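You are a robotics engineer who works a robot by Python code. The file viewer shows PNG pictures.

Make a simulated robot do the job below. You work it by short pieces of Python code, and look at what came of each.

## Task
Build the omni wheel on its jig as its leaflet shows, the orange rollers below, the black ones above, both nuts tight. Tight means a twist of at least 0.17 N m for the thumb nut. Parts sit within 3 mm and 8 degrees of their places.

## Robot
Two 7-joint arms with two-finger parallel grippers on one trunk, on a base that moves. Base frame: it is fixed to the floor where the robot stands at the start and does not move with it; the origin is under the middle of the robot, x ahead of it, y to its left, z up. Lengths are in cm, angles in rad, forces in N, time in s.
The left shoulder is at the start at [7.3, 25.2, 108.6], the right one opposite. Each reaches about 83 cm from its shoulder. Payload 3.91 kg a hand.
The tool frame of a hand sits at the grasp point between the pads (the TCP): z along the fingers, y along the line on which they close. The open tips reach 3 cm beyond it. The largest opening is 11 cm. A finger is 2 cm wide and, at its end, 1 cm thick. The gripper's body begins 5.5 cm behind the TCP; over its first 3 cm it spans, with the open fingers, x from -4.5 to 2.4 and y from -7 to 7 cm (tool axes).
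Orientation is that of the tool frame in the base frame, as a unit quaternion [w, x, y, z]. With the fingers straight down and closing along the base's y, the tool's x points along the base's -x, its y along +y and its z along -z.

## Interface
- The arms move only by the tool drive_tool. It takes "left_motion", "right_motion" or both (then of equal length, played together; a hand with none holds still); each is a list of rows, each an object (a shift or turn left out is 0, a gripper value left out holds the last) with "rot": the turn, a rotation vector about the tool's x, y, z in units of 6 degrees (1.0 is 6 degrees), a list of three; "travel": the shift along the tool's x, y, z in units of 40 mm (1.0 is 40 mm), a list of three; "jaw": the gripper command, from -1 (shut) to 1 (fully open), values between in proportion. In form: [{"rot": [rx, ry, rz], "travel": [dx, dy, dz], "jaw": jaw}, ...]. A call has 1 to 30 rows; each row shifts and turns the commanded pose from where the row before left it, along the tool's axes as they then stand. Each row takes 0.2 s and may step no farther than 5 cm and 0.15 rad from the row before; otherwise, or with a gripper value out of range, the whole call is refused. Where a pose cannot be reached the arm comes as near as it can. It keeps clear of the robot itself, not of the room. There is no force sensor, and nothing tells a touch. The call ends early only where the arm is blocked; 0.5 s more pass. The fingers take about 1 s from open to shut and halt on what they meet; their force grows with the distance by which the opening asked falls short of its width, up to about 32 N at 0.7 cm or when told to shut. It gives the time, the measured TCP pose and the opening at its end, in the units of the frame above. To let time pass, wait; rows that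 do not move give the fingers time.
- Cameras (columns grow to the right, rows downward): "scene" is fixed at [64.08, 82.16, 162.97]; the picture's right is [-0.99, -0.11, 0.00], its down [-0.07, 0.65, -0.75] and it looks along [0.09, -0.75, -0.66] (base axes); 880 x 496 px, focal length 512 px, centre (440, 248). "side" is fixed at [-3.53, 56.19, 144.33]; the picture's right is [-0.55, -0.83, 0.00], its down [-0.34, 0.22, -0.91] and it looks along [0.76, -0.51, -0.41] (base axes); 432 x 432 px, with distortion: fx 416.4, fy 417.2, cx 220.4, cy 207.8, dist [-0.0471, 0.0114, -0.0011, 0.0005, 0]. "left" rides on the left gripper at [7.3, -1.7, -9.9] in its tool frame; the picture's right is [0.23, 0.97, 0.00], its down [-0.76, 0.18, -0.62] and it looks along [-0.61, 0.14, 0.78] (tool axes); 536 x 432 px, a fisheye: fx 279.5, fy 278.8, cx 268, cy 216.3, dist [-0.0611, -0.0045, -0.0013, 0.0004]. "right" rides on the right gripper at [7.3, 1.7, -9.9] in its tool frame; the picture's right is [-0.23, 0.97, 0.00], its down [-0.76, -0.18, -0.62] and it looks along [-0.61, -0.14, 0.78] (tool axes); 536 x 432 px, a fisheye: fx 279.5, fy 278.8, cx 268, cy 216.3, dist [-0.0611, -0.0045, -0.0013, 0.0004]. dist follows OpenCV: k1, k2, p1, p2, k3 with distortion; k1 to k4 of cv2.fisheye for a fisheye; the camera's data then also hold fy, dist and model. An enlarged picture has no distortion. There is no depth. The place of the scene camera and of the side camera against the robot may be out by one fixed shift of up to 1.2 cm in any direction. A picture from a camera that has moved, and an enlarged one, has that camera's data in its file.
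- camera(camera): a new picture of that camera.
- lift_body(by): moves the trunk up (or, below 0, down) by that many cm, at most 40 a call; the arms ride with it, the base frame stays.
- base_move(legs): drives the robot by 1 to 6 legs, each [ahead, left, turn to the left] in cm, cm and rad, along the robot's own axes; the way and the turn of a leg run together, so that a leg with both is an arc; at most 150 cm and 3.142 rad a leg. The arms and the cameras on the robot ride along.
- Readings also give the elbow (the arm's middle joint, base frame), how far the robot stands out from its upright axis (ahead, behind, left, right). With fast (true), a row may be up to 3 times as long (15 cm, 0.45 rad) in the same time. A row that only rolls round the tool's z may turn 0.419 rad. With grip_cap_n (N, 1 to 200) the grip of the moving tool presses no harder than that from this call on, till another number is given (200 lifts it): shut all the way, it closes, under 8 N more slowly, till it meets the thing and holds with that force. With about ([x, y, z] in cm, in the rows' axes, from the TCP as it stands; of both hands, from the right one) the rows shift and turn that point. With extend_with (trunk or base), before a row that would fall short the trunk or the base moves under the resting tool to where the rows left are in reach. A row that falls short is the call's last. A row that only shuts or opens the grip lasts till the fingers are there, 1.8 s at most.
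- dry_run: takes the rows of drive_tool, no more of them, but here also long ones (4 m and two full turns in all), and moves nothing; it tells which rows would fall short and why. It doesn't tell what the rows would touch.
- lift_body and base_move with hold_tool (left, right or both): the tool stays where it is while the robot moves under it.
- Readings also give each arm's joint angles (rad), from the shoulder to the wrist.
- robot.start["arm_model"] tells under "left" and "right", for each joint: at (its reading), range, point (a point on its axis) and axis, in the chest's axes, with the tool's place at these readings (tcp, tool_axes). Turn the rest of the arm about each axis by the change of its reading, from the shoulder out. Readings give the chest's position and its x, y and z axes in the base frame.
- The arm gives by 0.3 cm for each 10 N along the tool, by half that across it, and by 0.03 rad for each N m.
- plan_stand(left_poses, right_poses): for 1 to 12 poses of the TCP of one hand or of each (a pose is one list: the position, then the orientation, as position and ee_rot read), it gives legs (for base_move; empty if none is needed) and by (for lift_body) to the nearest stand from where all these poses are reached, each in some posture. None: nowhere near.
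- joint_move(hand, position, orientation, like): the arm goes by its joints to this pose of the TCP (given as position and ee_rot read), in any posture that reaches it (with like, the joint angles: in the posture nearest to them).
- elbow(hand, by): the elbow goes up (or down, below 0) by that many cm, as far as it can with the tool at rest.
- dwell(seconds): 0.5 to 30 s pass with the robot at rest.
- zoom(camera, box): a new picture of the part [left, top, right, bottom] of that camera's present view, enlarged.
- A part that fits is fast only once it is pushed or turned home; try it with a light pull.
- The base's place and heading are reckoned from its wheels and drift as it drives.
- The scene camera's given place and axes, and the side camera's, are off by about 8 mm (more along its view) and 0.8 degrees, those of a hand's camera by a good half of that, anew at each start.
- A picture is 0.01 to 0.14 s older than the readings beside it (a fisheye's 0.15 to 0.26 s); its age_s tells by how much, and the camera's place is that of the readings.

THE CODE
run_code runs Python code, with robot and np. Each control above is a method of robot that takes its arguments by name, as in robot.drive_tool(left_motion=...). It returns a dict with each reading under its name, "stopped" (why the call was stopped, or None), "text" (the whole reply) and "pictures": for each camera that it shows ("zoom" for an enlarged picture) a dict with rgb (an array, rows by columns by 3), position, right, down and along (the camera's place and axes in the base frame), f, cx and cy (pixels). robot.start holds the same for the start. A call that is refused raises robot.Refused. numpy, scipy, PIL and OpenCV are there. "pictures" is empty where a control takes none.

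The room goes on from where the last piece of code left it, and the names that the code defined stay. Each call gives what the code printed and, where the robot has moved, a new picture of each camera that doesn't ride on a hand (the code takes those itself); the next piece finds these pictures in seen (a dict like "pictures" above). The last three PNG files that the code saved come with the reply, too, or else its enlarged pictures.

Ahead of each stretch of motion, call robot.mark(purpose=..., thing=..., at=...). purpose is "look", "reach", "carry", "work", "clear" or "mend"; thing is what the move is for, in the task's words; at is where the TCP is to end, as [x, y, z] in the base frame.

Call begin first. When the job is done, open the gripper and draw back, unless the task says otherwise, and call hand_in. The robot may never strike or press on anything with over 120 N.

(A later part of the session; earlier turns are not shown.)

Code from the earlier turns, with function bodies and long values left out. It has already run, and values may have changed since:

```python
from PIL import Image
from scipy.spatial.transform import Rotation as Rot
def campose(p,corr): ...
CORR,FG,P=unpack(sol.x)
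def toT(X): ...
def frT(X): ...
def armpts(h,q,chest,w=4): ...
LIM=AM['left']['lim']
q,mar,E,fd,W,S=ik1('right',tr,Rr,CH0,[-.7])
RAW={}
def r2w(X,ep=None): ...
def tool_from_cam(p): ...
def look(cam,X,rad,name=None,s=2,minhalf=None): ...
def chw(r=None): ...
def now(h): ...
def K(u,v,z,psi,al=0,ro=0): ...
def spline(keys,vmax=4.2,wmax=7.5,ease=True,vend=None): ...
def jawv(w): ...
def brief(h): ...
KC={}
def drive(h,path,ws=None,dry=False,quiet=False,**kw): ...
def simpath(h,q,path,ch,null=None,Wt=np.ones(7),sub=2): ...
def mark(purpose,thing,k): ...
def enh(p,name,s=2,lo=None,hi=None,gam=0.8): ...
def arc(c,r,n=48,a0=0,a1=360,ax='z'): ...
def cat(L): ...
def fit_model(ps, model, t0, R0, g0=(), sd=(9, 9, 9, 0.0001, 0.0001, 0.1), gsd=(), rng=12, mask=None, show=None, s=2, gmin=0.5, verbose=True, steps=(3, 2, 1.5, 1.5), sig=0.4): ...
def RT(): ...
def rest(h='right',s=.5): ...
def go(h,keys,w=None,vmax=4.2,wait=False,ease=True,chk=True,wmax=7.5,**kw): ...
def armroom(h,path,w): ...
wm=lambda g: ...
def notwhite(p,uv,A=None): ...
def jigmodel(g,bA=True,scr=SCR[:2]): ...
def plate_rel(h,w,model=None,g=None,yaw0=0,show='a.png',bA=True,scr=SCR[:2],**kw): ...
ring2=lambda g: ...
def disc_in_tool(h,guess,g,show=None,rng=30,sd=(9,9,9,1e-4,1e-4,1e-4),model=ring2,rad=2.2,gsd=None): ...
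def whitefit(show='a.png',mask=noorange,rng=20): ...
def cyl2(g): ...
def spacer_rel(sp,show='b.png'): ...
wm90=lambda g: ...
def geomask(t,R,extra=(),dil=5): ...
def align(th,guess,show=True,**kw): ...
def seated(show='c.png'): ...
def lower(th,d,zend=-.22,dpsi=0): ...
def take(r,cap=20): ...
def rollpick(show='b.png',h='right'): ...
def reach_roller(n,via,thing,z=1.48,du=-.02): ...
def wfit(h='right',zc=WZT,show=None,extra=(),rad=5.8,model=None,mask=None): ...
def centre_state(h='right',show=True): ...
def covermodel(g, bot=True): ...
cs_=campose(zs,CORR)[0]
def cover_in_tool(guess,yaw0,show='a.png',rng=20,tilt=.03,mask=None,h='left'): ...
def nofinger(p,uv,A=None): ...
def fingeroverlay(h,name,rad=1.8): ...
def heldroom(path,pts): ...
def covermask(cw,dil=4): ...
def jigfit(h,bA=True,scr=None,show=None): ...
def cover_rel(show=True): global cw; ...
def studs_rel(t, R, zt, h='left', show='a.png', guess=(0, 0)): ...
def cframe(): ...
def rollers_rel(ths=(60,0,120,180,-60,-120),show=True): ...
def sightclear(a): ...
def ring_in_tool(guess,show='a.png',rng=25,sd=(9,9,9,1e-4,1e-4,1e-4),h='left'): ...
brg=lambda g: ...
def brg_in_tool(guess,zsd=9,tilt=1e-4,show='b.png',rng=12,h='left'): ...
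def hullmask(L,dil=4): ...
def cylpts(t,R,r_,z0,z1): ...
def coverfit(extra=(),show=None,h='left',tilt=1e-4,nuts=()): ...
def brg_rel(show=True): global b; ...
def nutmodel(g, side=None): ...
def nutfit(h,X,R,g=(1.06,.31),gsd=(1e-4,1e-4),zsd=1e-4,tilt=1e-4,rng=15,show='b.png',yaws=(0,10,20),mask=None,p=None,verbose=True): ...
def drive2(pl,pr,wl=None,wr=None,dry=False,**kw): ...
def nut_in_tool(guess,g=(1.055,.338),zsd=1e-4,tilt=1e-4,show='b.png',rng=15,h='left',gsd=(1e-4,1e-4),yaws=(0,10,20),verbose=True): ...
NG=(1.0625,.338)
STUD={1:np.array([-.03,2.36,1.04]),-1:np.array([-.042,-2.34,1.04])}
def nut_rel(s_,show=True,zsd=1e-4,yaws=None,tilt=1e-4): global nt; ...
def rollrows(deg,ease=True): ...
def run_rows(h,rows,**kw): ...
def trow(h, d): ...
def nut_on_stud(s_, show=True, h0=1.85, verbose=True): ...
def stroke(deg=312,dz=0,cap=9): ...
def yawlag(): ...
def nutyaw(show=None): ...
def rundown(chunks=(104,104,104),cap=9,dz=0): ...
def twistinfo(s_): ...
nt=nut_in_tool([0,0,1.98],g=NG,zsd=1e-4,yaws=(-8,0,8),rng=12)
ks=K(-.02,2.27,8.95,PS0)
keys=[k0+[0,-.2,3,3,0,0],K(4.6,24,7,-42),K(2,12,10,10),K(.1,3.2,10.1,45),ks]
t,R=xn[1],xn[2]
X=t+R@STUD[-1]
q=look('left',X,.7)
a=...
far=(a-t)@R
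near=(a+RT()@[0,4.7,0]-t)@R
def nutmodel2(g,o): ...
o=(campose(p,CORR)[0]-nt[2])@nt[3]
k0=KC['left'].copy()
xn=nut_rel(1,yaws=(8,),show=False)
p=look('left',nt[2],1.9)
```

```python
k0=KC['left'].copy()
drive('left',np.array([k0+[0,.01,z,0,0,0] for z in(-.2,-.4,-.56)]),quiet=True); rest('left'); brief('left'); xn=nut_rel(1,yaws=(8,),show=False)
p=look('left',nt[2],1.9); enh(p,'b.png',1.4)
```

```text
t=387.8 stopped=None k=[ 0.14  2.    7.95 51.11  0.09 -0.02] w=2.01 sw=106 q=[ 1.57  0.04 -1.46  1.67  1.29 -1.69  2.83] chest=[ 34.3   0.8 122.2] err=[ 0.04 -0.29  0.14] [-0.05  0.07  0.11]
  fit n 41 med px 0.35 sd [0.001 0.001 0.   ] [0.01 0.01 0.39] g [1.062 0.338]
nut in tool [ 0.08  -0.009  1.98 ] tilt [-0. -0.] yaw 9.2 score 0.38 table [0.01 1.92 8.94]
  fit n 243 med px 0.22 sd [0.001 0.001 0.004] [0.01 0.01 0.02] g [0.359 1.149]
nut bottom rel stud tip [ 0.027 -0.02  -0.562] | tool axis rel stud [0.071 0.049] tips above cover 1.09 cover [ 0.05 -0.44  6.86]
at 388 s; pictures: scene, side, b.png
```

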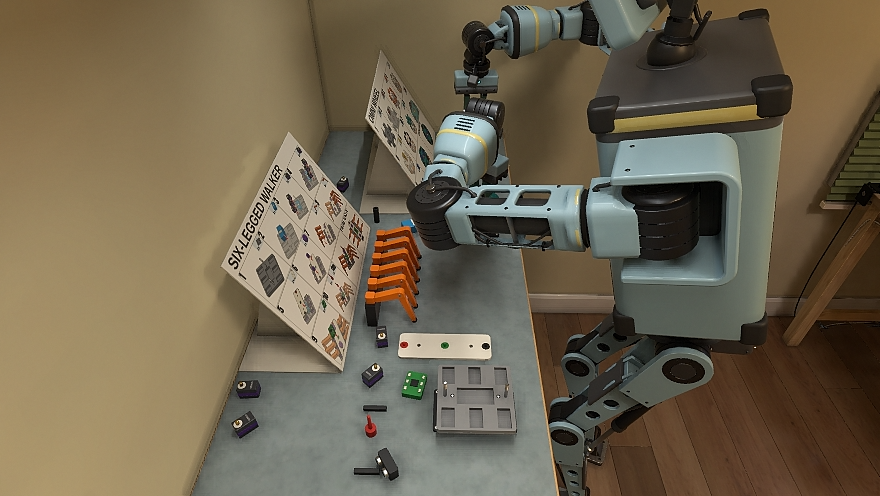

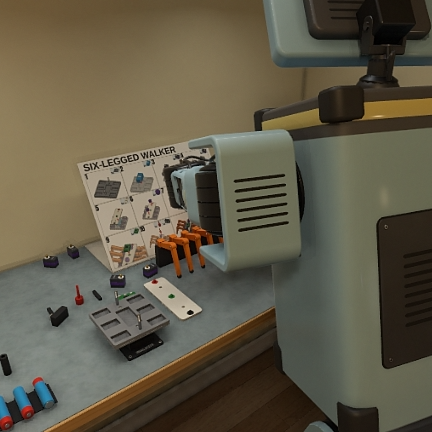

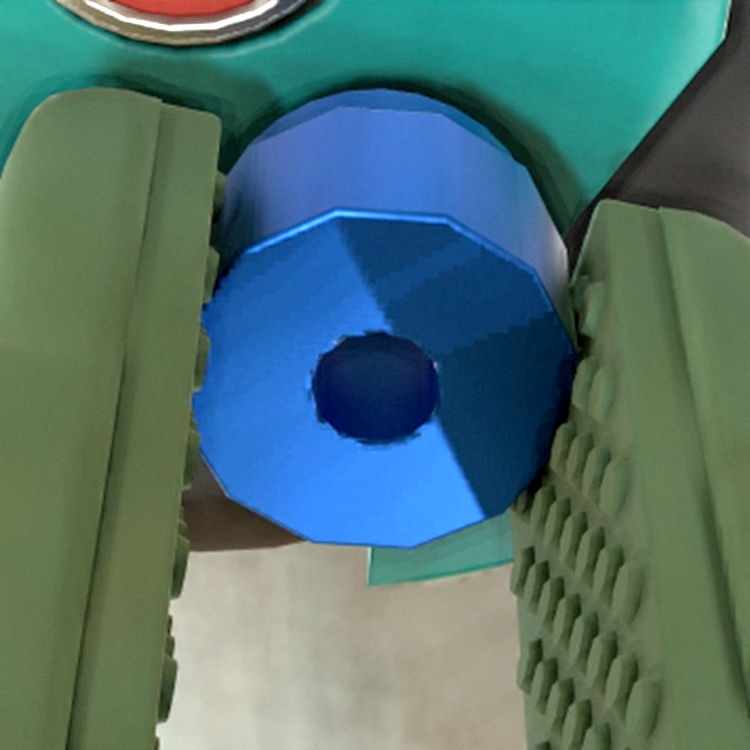

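```python
run_rows('left',[dict(travel=[0,0,.04/4])]+rollrows(312)); brief('left')
run_rows('left',[dict(jaw=jawv(2.8))]+rollrows(-312)); rest('left'); brief('left'); m=nut_on_stud(1,h0=2.0)
```

```text
t=391.2 stopped=None k=[   0.07    2.11    7.96 -260.77   -0.07   -0.05] w=2.01 sw=87 q=[ 1.81  0.04 -1.7   1.67  1.5  -1.44 -2.56] chest=[ 34.3   0.8 122.1] err=[-0.02 -0.19  0.19] [0.06 0.06 0.23]
t=395.3 stopped=None k=[ 0.23  1.99  7.84 50.84  0.15 -0.14] w=2.78 sw=105 q=[ 1.58  0.04 -1.48  1.67  1.3  -1.68  2.83] chest=[ 34.3   0.9 122.3] err=[ 0.14 -0.31  0.07] [-0.03  0.2  -0.16]
  fit n 236 med px 0.21 sd [0.001 0.001 0.004] [0.01 0.01 0.02] g [0.359 1.149]
nut top: by size [-0.017  2.392  1.944] on stud axis z 1.996 side [ 0.029 -0.013] yaw 18.4 score 0.54 | tool axis rel stud [0.067 0.016] tips 0.81 psi lag 0.45 cover yaw -0.57
at 395 s; pictures: scene, side, b.png
```

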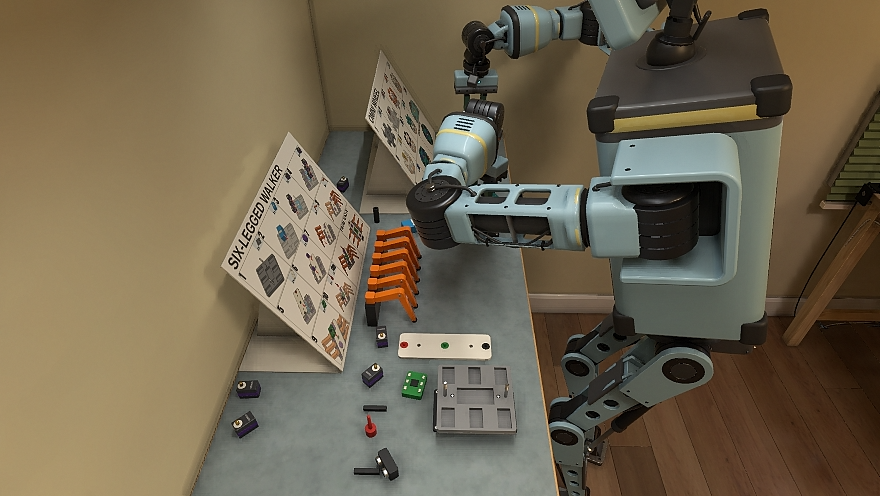

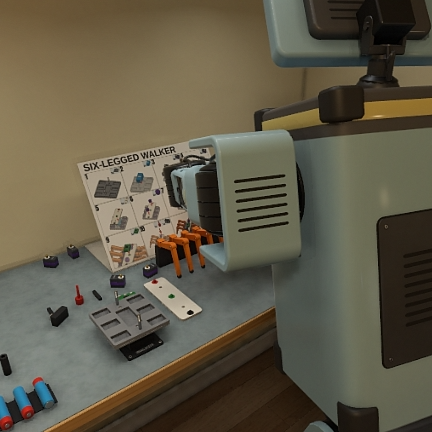

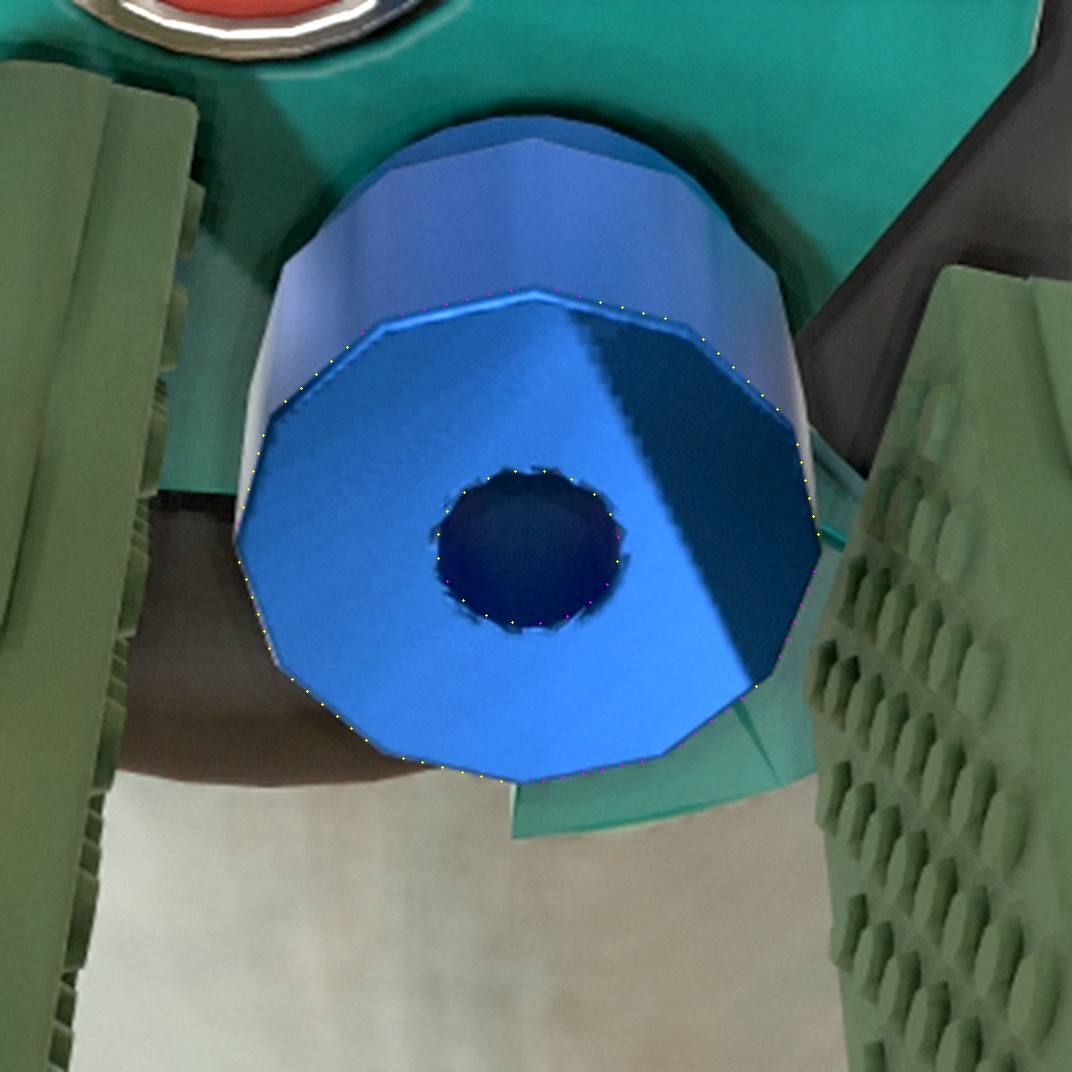

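```python
y0=m[1]; stroke(315,dz=.06)
run_rows('left',[dict(jaw=jawv(2.8))]+rollrows(-315)); rest('left'); brief('left'); m=nut_on_stud(1,h0=1.9); print('yaw slip',round(((m[1]-(y0-315))+15)%30-15,1))
```

```text
t=404.1 stopped=None k=[ 0.26  2.05  7.68 51.14  0.01 -0.2 ] w=2.78 sw=104 q=[ 1.59  0.04 -1.48  1.67  1.31 -1.66  2.84] chest=[ 34.3   0.9 122.2] err=[ 0.17 -0.26 -0.03] [0.12 0.17 0.14]
  fit n 233 med px 0.21 sd [0.001 0.001 0.004] [0.01 0.01 0.02] g [0.359 1.149]
nut top: by size [-0.027  2.374  1.879] on stud axis z 1.9 side [ 0.028 -0.013] yaw 0.2 score 0.54 | tool axis rel stud [ 0.123 -0.011] tips 0.78 psi lag 0.55 cover yaw -0.37
yaw slip -3.2
at 404 s; pictures: scene, side, b.png
```

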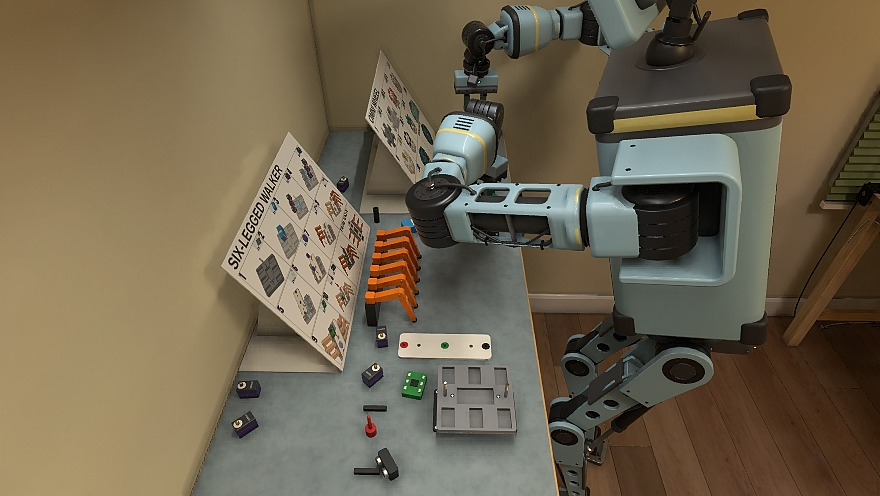

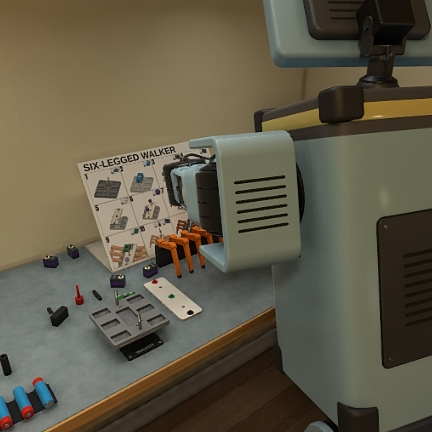

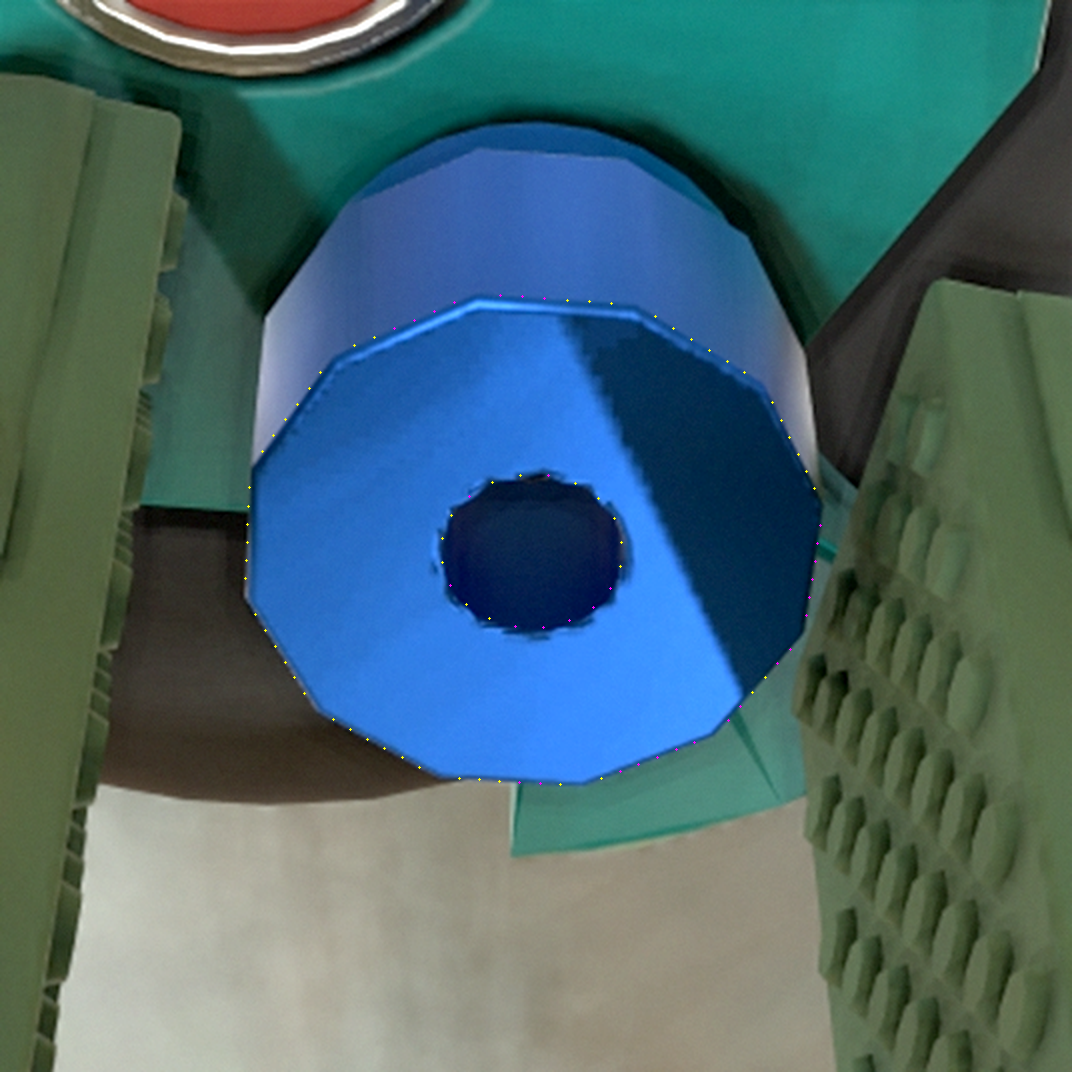

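```python
y0=m[1]
run_rows('left',[dict(jaw=-1),trow('left',[-.04,0,-.08])]+rollrows(315),grip_cap_n=9)
run_rows('left',[dict(jaw=jawv(2.8))]+rollrows(-315))
stroke(315,dz=.08)
run_rows('left',[dict(jaw=jawv(2.8))]+rollrows(-315)); rest('left'); brief('left'); m=nut_on_stud(1,h0=1.73); print('yaw slip',round(((m[1]-(y0-630))+15)%30-15,1))
```

```text
t=421.4 stopped=None k=[ 0.14  2.07  7.42 51.03  0.02 -0.23] w=2.8 sw=104 q=[ 1.6   0.04 -1.5   1.67  1.31 -1.66  2.84] chest=[ 34.4   0.8 122.2] err=[ 0.09 -0.23 -0.13] [0.13 0.2  0.03]
  fit n 231 med px 0.22 sd [0.001 0.001 0.004] [0.01 0.01 0.02] g [0.359 1.149]
nut top: by size [-0.019  2.385  1.687] on stud axis z 1.729 side [ 0.03  -0.014] yaw 29.7 score 0.52 | tool axis rel stud [ 0.03  -0.004] tips 0.57 psi lag 0.47 cover yaw -0.45
yaw slip -0.5
at 421 s; pictures: scene, side, b.png
```

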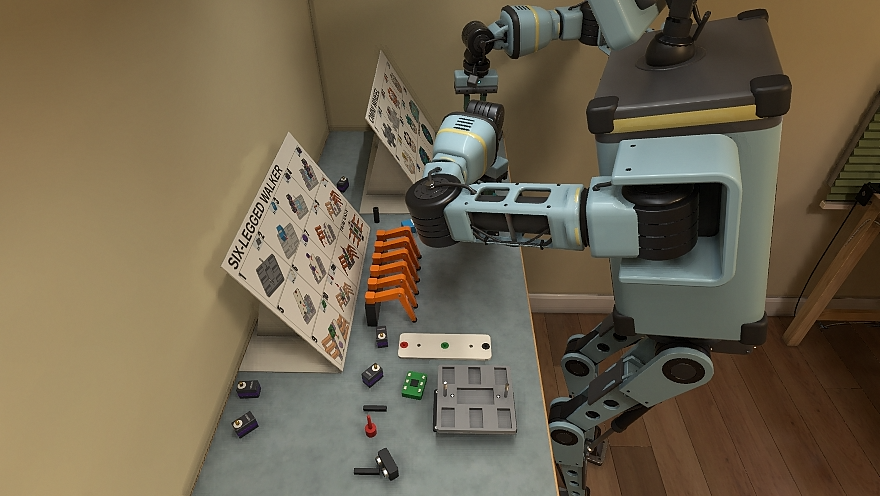

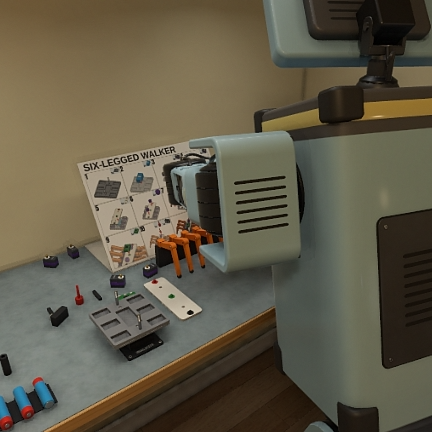

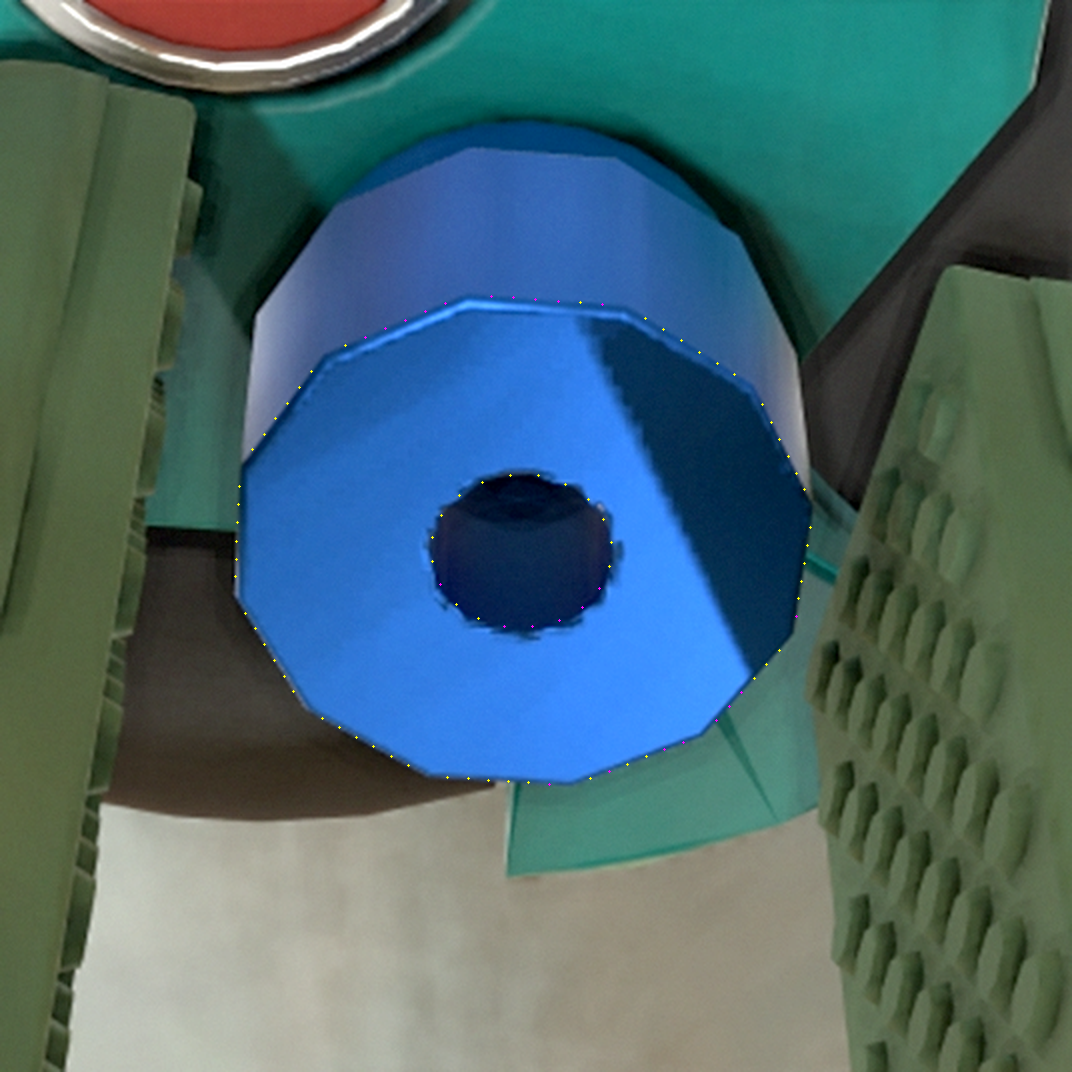

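```python
NZ=1.9
run_rows('left',[dict(jaw=-1),dict(travel=[0,0,.02/4])]+rollrows(96),grip_cap_n=200); rest('left'); twistinfo(1); L=[yawlag()]
for i in range(6):
    if L[-1]>.3: break
    run_rows('left',[dict(rot=[0,0,2.])]*2); rest('left'); twistinfo(1); L.append(yawlag())
```

```text
fit n 177 med px 0.35 sd [0.002 0.003 0.005] [0.01 0.01 0.03] g [0.359 1.149]
psi cmd -45.0 lag reading -0.149 lag vs cover 0.06 q7 1.189 nut yaw on wheel 23.2 in tool 8.1 w 1.97
  fit n 173 med px 0.23 sd [0.002 0.002 0.004] [0.01 0.01 0.02] g [0.359 1.149]
psi cmd -69.0 lag reading 0.205 lag vs cover -0.09 q7 0.777 nut yaw on wheel 28.9 in tool 8.0 w 1.97
  fit n 134 med px 0.23 sd [0.002 0.002 0.004] [0.01 0.01 0.03] g [0.359 1.149]
psi cmd -93.0 lag reading -0.164 lag vs cover -0.42 q7 0.36 nut yaw on wheel 5.0 in tool 8.4 w 1.97
  fit n 150 med px 0.21 sd [0.002 0.002 0.004] [0.01 0.01 0.03] g [0.359 1.149]
psi cmd -117.0 lag reading 0.25 lag vs cover 0.07 q7 -0.051 nut yaw on wheel 11.5 in tool 8.4 w 1.97
  fit n 179 med px 0.19 sd [0.001 0.002 0.004] [0.01 0.01 0.02] g [0.359 1.149]
psi cmd -141.0 lag reading 0.139 lag vs cover 0.72 q7 -0.473 nut yaw on wheel 17.9 in tool 8.2 w 1.97
  fit n 168 med px 0.24 sd [0.002 0.003 0.005] [0.01 0.01 0.03] g [0.359 1.149]
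psi cmd -165.0 lag reading 0.46 lag vs cover 1.12 q7 -0.887 nut yaw on wheel 25.4 in tool 9.2 w 1.96
at 431 s; pictures: scene, side, b.png
```

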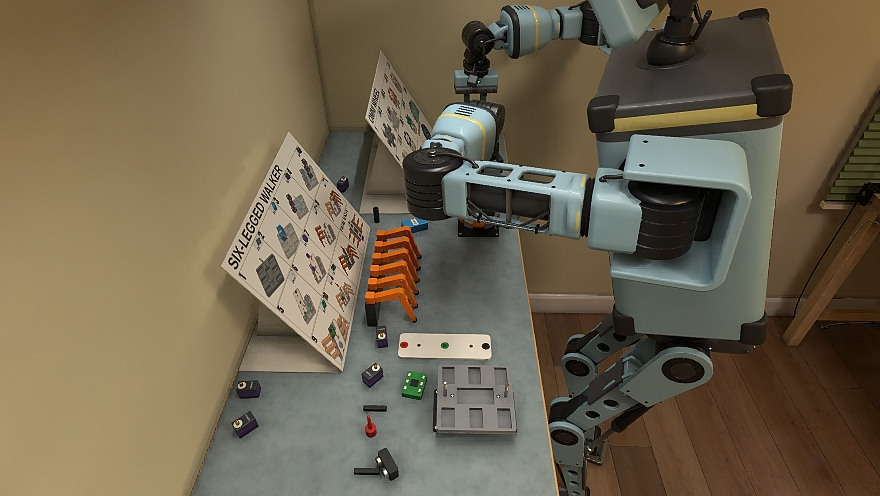

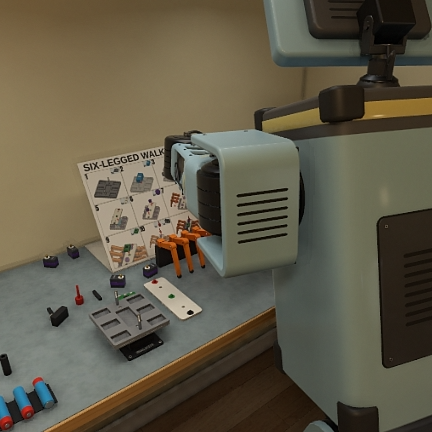

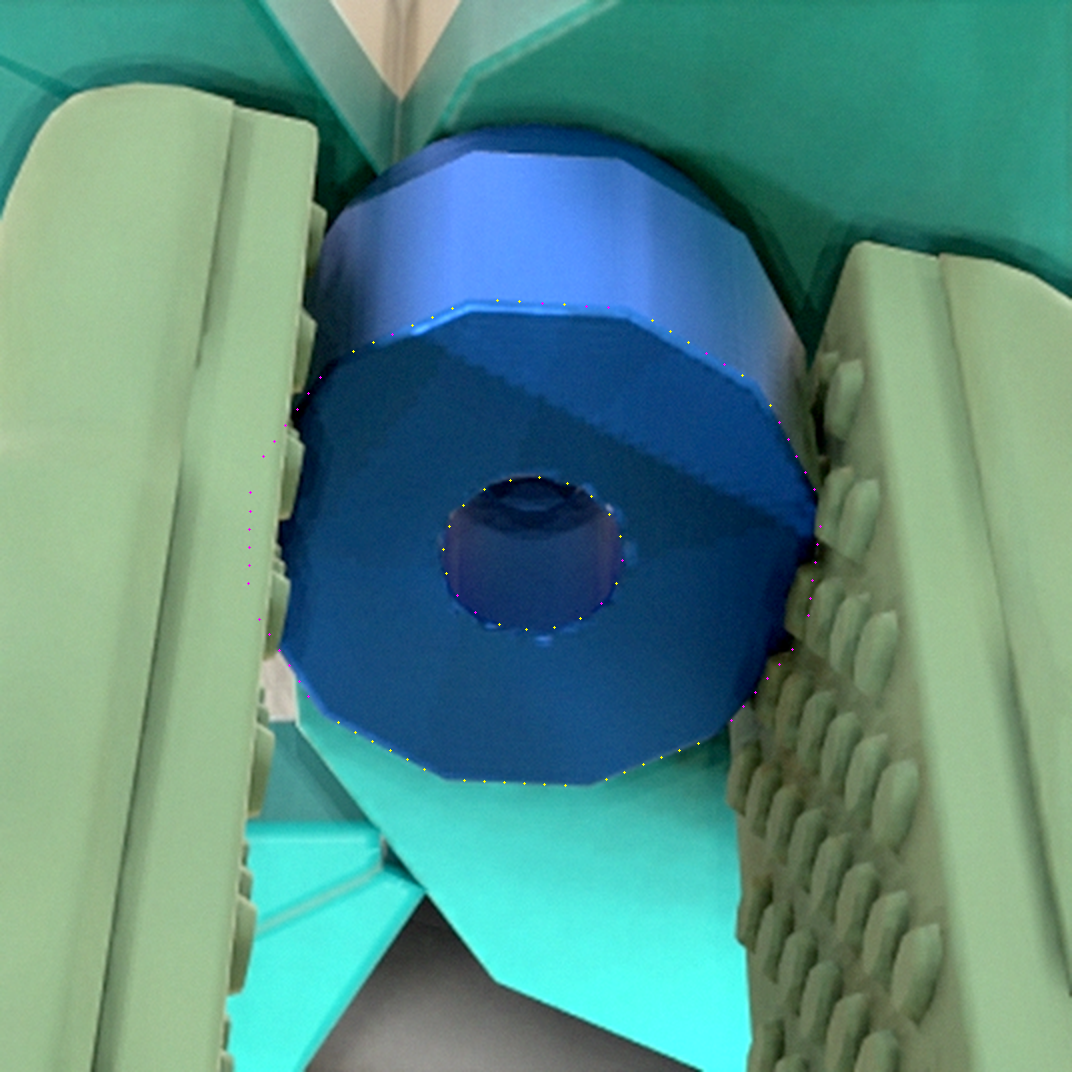

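```python
run_rows('left',[dict(rot=[0,0,1.])]); rest('left'); twistinfo(1)
mark('clear','thumb nut',KC['left']); run_rows('left',[dict(jaw=jawv(2.9))]); rest('left'); twistinfo(1); brief('left'); m=nut_on_stud(1,h0=1.65)
```

```text
fit n 177 med px 0.2 sd [0.002 0.002 0.004] [0.01 0.01 0.02] g [0.359 1.149]
psi cmd -171.0 lag reading 0.778 lag vs cover 1.38 q7 -0.991 nut yaw on wheel 22.0 in tool 11.6 w 1.97
  fit n 181 med px 0.26 sd [0.002 0.002 0.004] [0.01 0.01 0.02] g [0.359 1.149]
psi cmd -171.0 lag reading 0.112 lag vs cover 0.68 q7 -0.998 nut yaw on wheel 21.7 in tool 12.0 w 2.87
t=433.5 stopped=None k=[   0.13    2.09    7.43 -170.89   -0.11   -0.01] w=2.87 sw=90 q=[ 1.76  0.04 -1.67  1.67  1.46 -1.48 -1.  ] chest=[ 34.2   0.8 122.3] err=[ 0.07 -0.21 -0.1 ] [-0.02  0.11  0.11]
  fit n 182 med px 0.27 sd [0.002 0.002 0.004] [0.01 0.01 0.02] g [0.359 1.149]
nut top: by size [-0.1    2.343  1.559] on stud axis z 1.637 side [ 0.005 -0.013] yaw 21.7 score 0.58 | tool axis rel stud [0.052 0.015] tips 0.58 psi lag 0.68 cover yaw -0.5
at 434 s; pictures: scene, side, b.png
```

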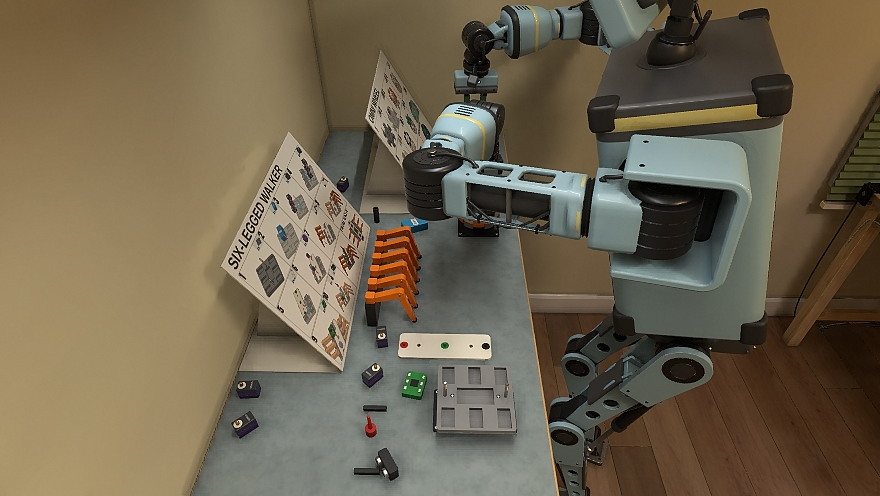

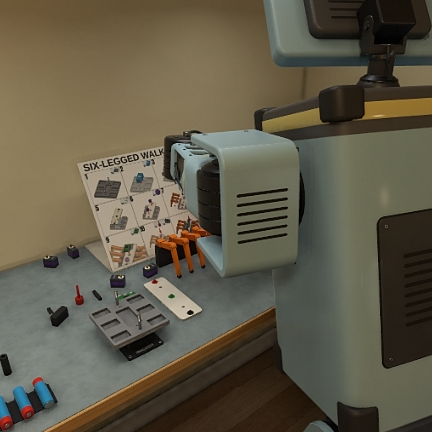

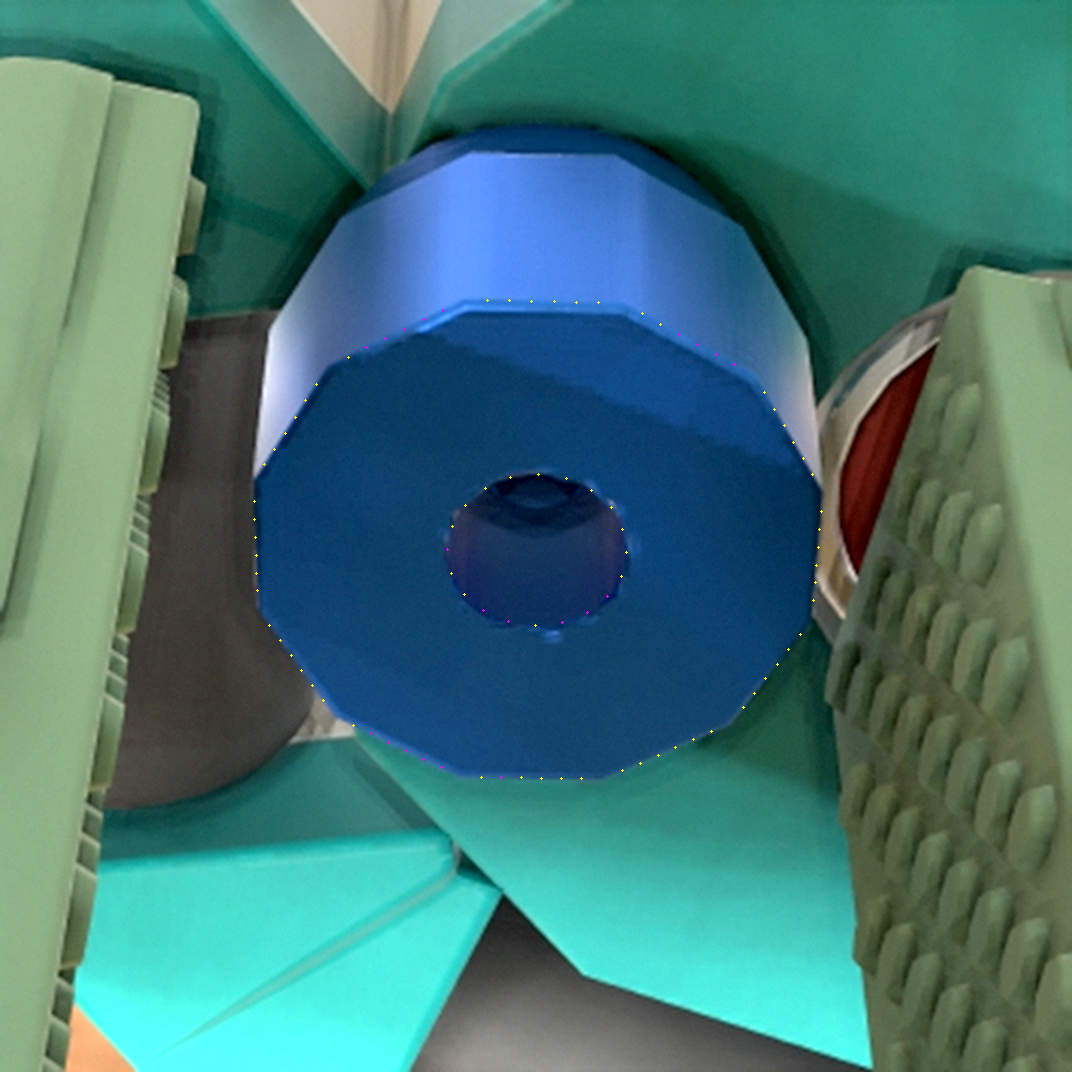

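```python
ON=[-1,1]
def sight2(a):
    Pn=np.vstack([a['body'],a['tips'],a['fore'],a['upper']]); m=99
    for X in (frT([0,0,7]),frT([0,-5,7]),frT([0,5,1])):
        d=X-cs_; L=np.linalg.norm(d); d=d/L; s=np.clip((Pn-cs_)@d,0,L); m=min(m,np.linalg.norm(Pn-cs_-s[:,None]*d,axis=1).min())
    return m
k0=KC['left'].copy()
for kp in [K(0,4,22,-150),K(0,6,25,-140),K(3,8,24,-130),K(-4,6,22,-140),K(2,3,26,-150),K(6,4,24,-140)]:
    path=spline([k0,k0+[0,0,3,0,0,0],kp]); Q=simpath('left',np.array(S['left_joint angles']),path,chw()); a=armpts('left',Q[-1],chw(),11)
    print(kp[:4],len(path),'sight',round(sight2(a),1),'margin',np.minimum(Q-LIM[:,0],LIM[:,1]-Q).min(0).round(2),armroom('left',path,11))
```

```text
[   0.    4.   22. -150.] 6 sight 1.0 margin [0.99 0.45 0.92 0.77 1.16 0.34 2.01] {}
[   0.    6.   25. -140.] 8 sight 1.0 margin [0.94 0.45 0.92 0.72 1.09 0.31 2.01] {}
[   3.    8.   24. -130.] 9 sight 0.4 margin [0.95 0.45 0.92 0.7  1.11 0.32 2.01] {}
[  -4.    6.   22. -140.] 8 sight 1.0 margin [0.98 0.45 0.92 0.62 1.14 0.35 2.01] {}
[   2.    3.   26. -150.] 7 sight 0.8 margin [0.93 0.45 0.92 0.81 1.11 0.29 2.01] {}
[   6.    4.   24. -140.] 8 sight 1.1 margin [0.96 0.45 0.92 0.81 1.15 0.31 2.01] {}
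at 434 s; pictures: none, as the robot has not moved
```

```python
k0=KC['left'].copy(); kp=K(3,7,19,-152); keys=[k0+[0,0,2.6,0,0,0],kp]
path=spline([k0]+keys,vmax=3.2); ws=[None,None]+[11]*(len(path)-2); print(path[:,:4].round(1))
mark('clear','omni wheel',kp); drive('left',path,ws=ws,quiet=True); rest('left'); brief('left')
t,R,p=coverfit(nuts=ON,show='a.png',tilt=.03); print('cover',toT(r2w(t)).round(2),np.degrees(Rot.from_matrix(RT().T@R).as_rotvec()).round(2))
for s_ in(-1,1): nut_on_stud(s_,show=False,h0=1.62)
z=look('left',t+[0,0,-2],7); enh(z,'b.png',2)
z=look('scene',frT([0,0,5]),6); enh(z,'c.png',1.4)
```

```text
[[   0.1    2.3    9.  -171. ]
 [   0.2    2.5   12.1 -170. ]
 [   0.9    3.7   15.  -165.4]
 [   2.     5.4   17.4 -158.4]
 [   2.7    6.5   18.6 -153.9]
 [   3.     7.    19.  -152. ]]
t=435.7 stopped=None k=[   3.24    6.87   18.99 -152.      0.18   -0.2 ] w=10.99 sw=89 q=[ 1.95  0.21 -1.52  1.8   1.66 -1.61 -0.71] chest=[ 34.3   0.8 122.3] err=[ 0.22 -0.13 -0.01] [-0.1  -0.25 -0.  ]
  fit n 281 med px 0.24 sd [0.002 0.004 0.008] [0.05 0.05 0.02] g [0.359 1.149]
cover [ 0.24 -0.4   6.88] [-0.06 -0.16 -0.47]
  fit n 286 med px 0.25 sd [0.002 0.003 0.006] [0.01 0.01 0.02] g [0.359 1.149]
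nut top: by size [-0.155 -2.485  1.43 ] on stud axis z 1.701 side [-0.012  0.007] yaw 6.1 score 0.89 | tool axis rel stud [2.996 9.524] tips 12.1 psi lag 0.55 cover yaw -0.54
  fit n 286 med px 0.24 sd [0.002 0.003 0.006] [0.01 0.01 0.02] g [0.359 1.149]
nut top: by size [-0.157  2.246  1.394] on stud axis z 1.682 side [ 0.009 -0.008] yaw 21.6 score 0.91 | tool axis rel stud [3.012 4.825] tips 12.1 psi lag 0.55 cover yaw -0.54
at 436 s; pictures: scene, side, a.png, b.png, c.png
```

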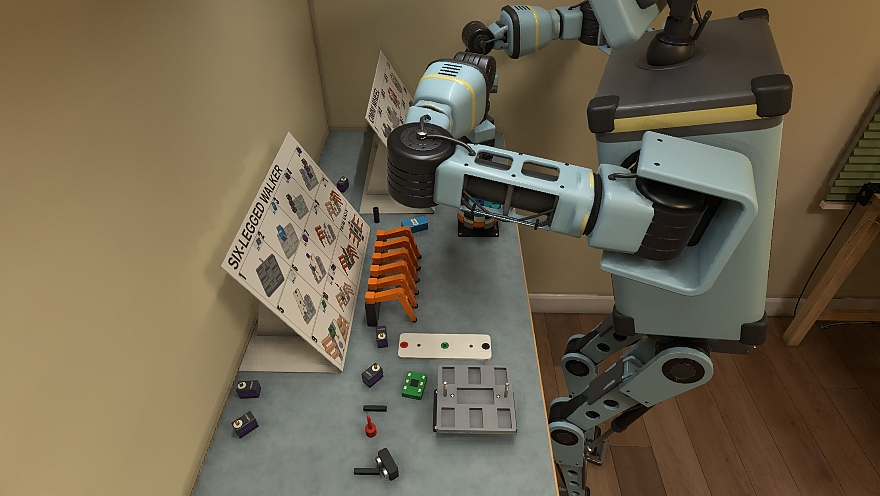

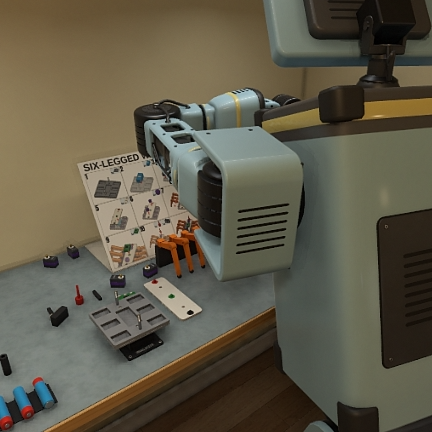

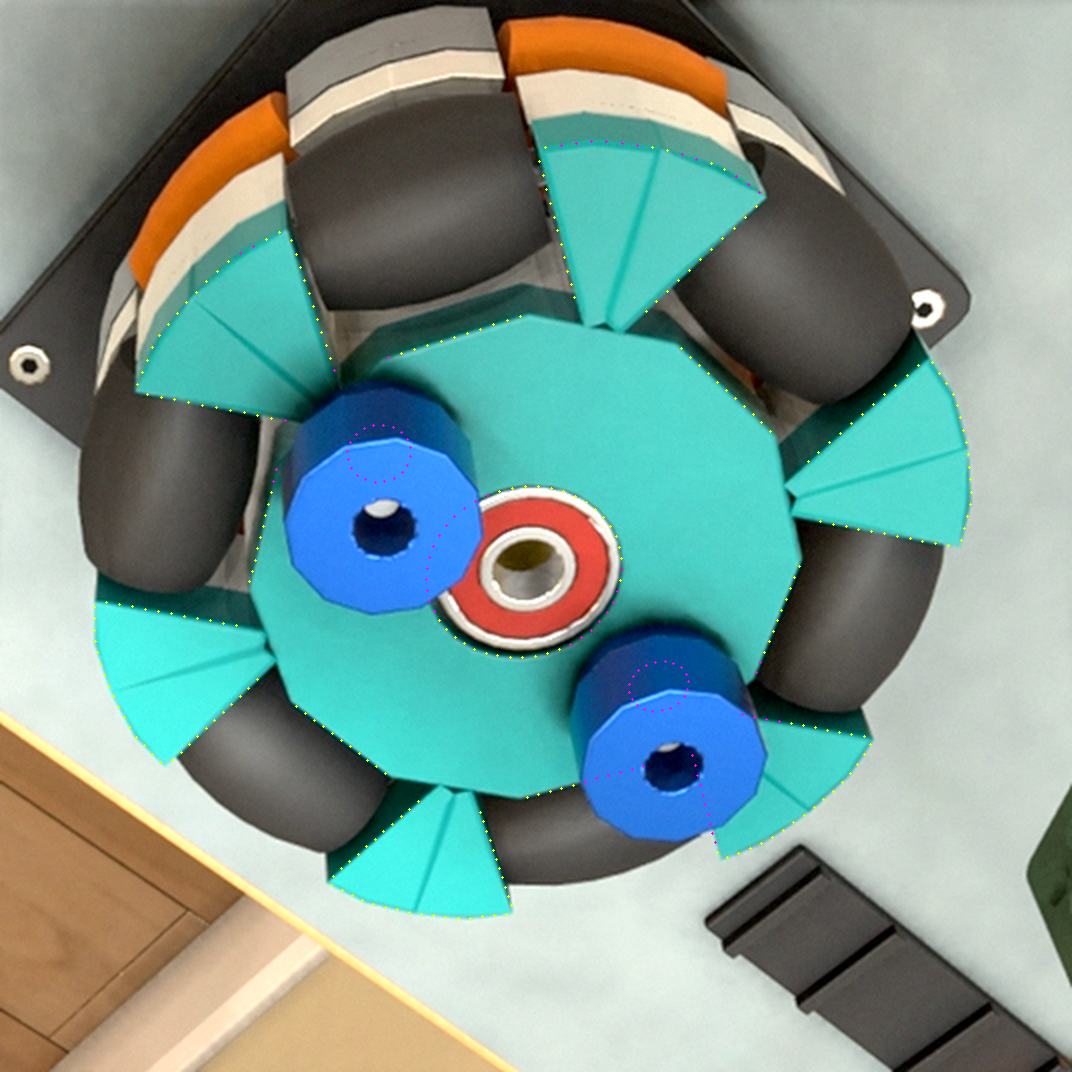

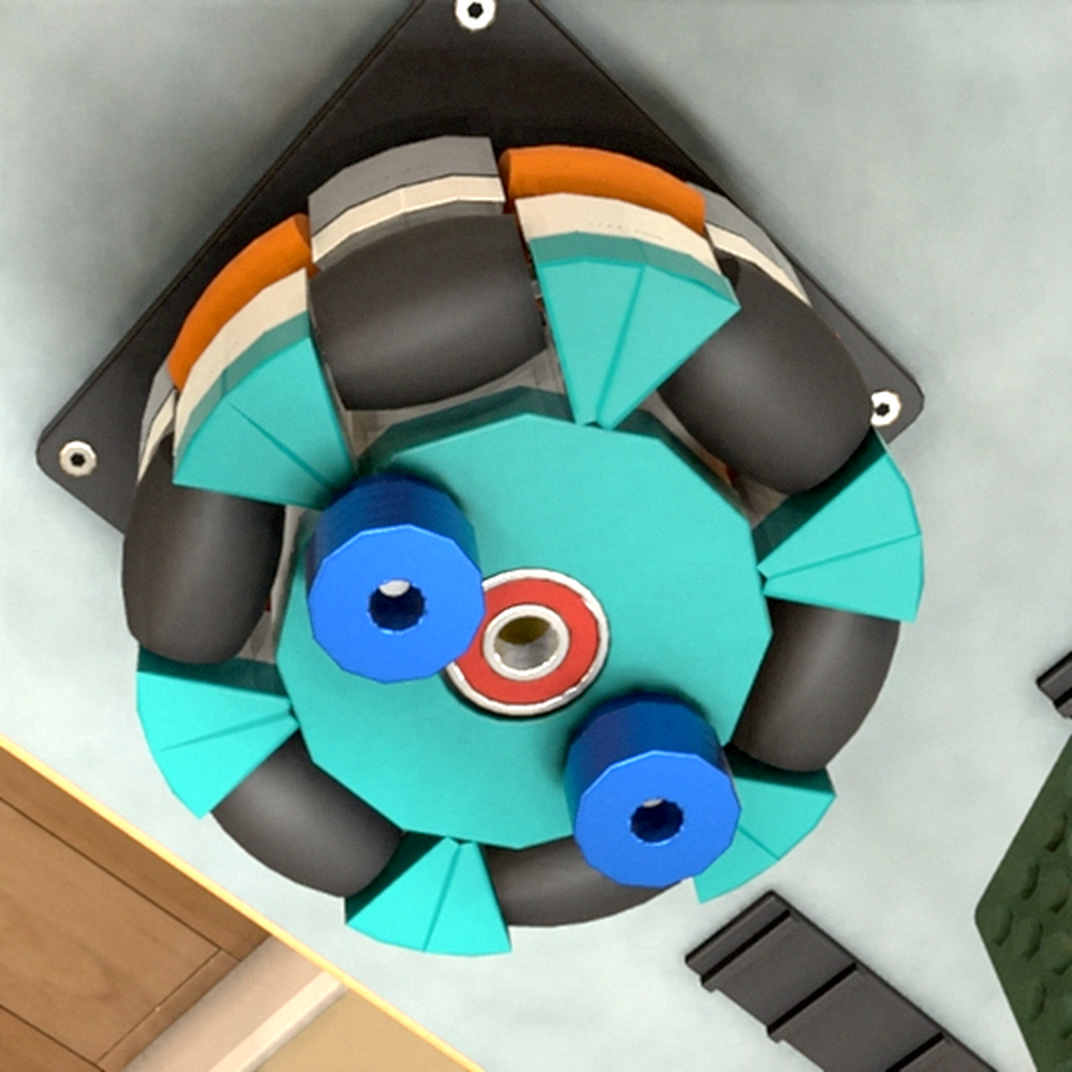

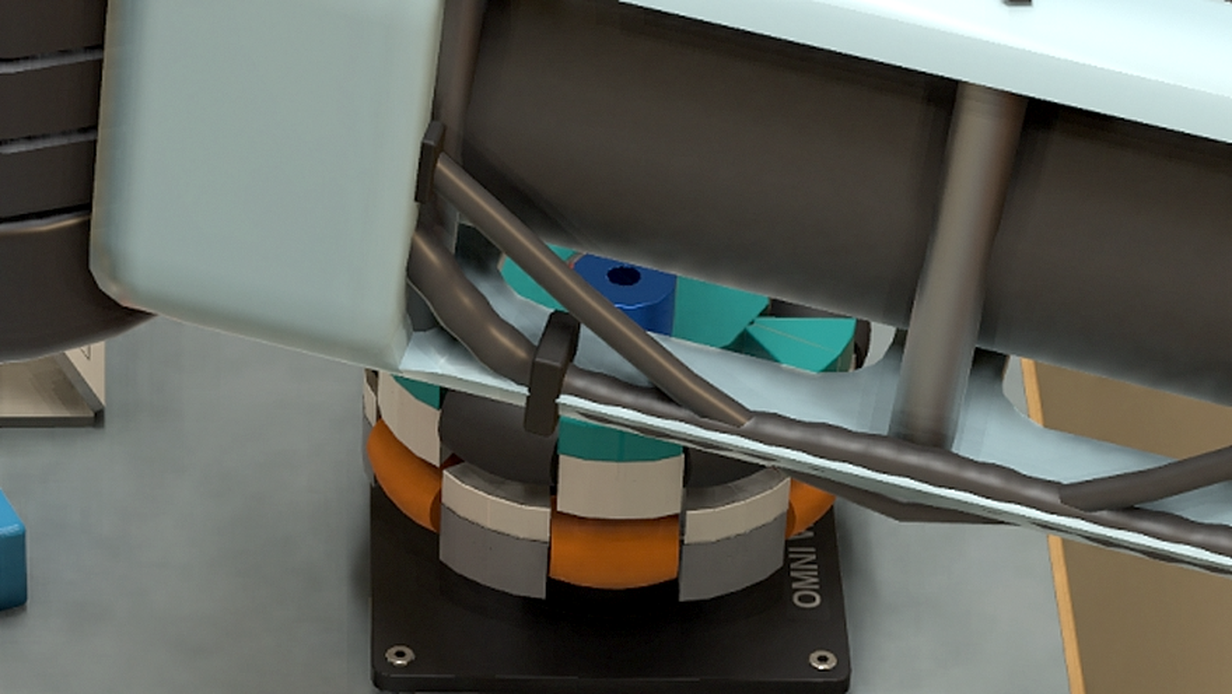

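```python
a=np.asarray(robot.start['pictures']['scene']['rgb']); b_=np.asarray(robot.camera(camera='scene')['pictures']['scene']['rgb'])
im=np.hstack([x[40:496,180:580] for x in(a,b_)]); Image.fromarray(im).resize((1600,912),Image.LANCZOS).save('a.png')
```

```text
at 436 s; pictures: a.png
```

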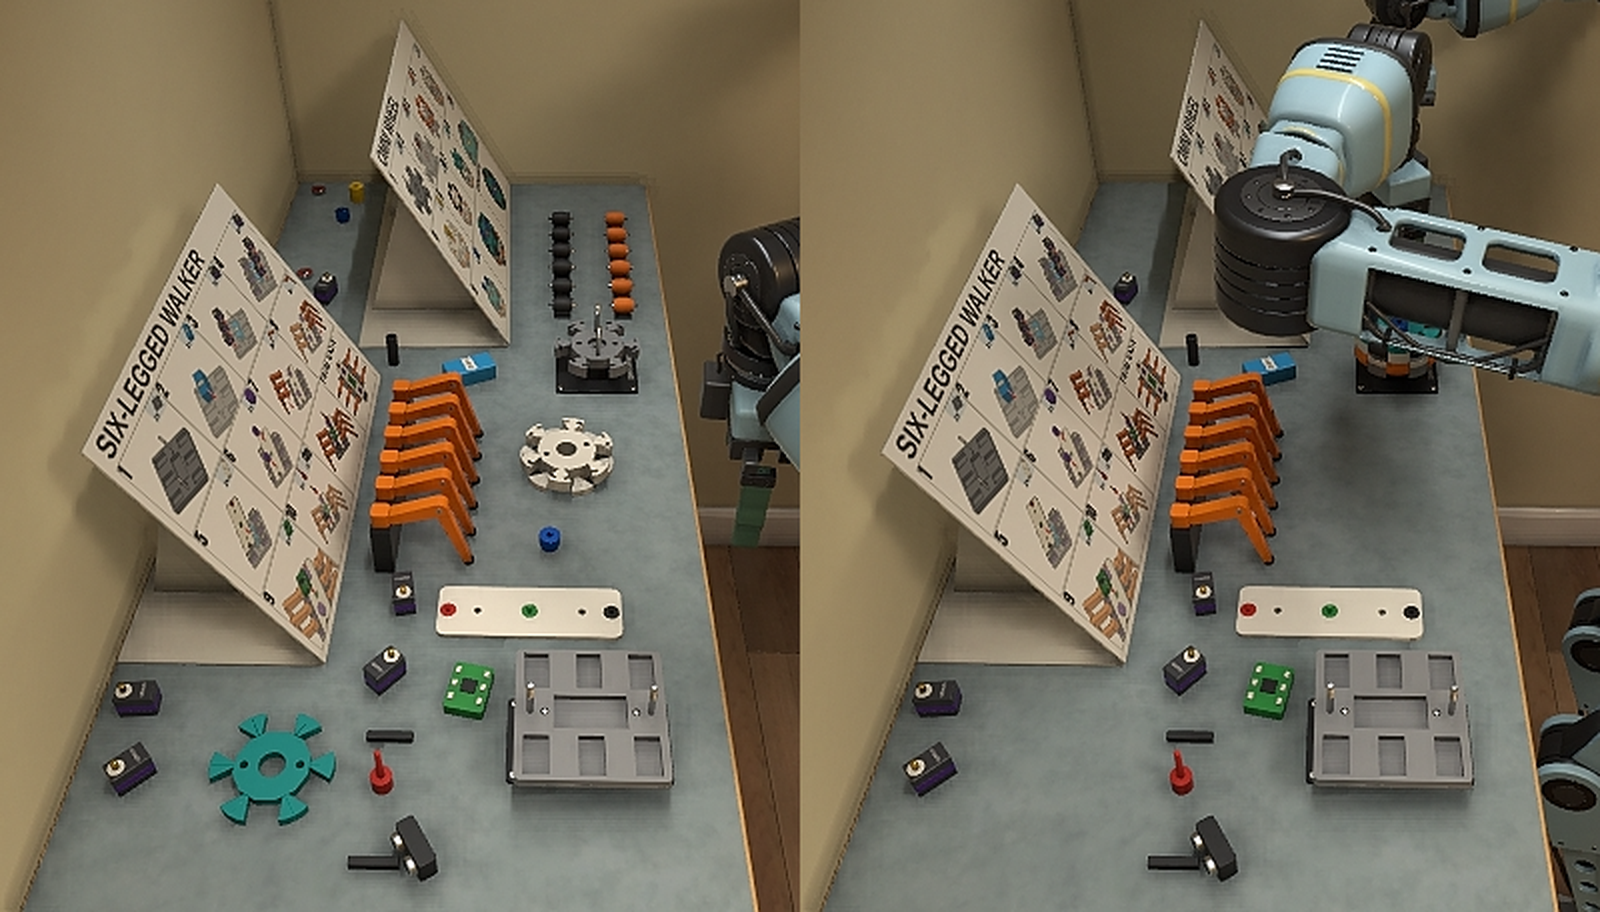

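Request:
hand_in()

```text
Handed in.
```

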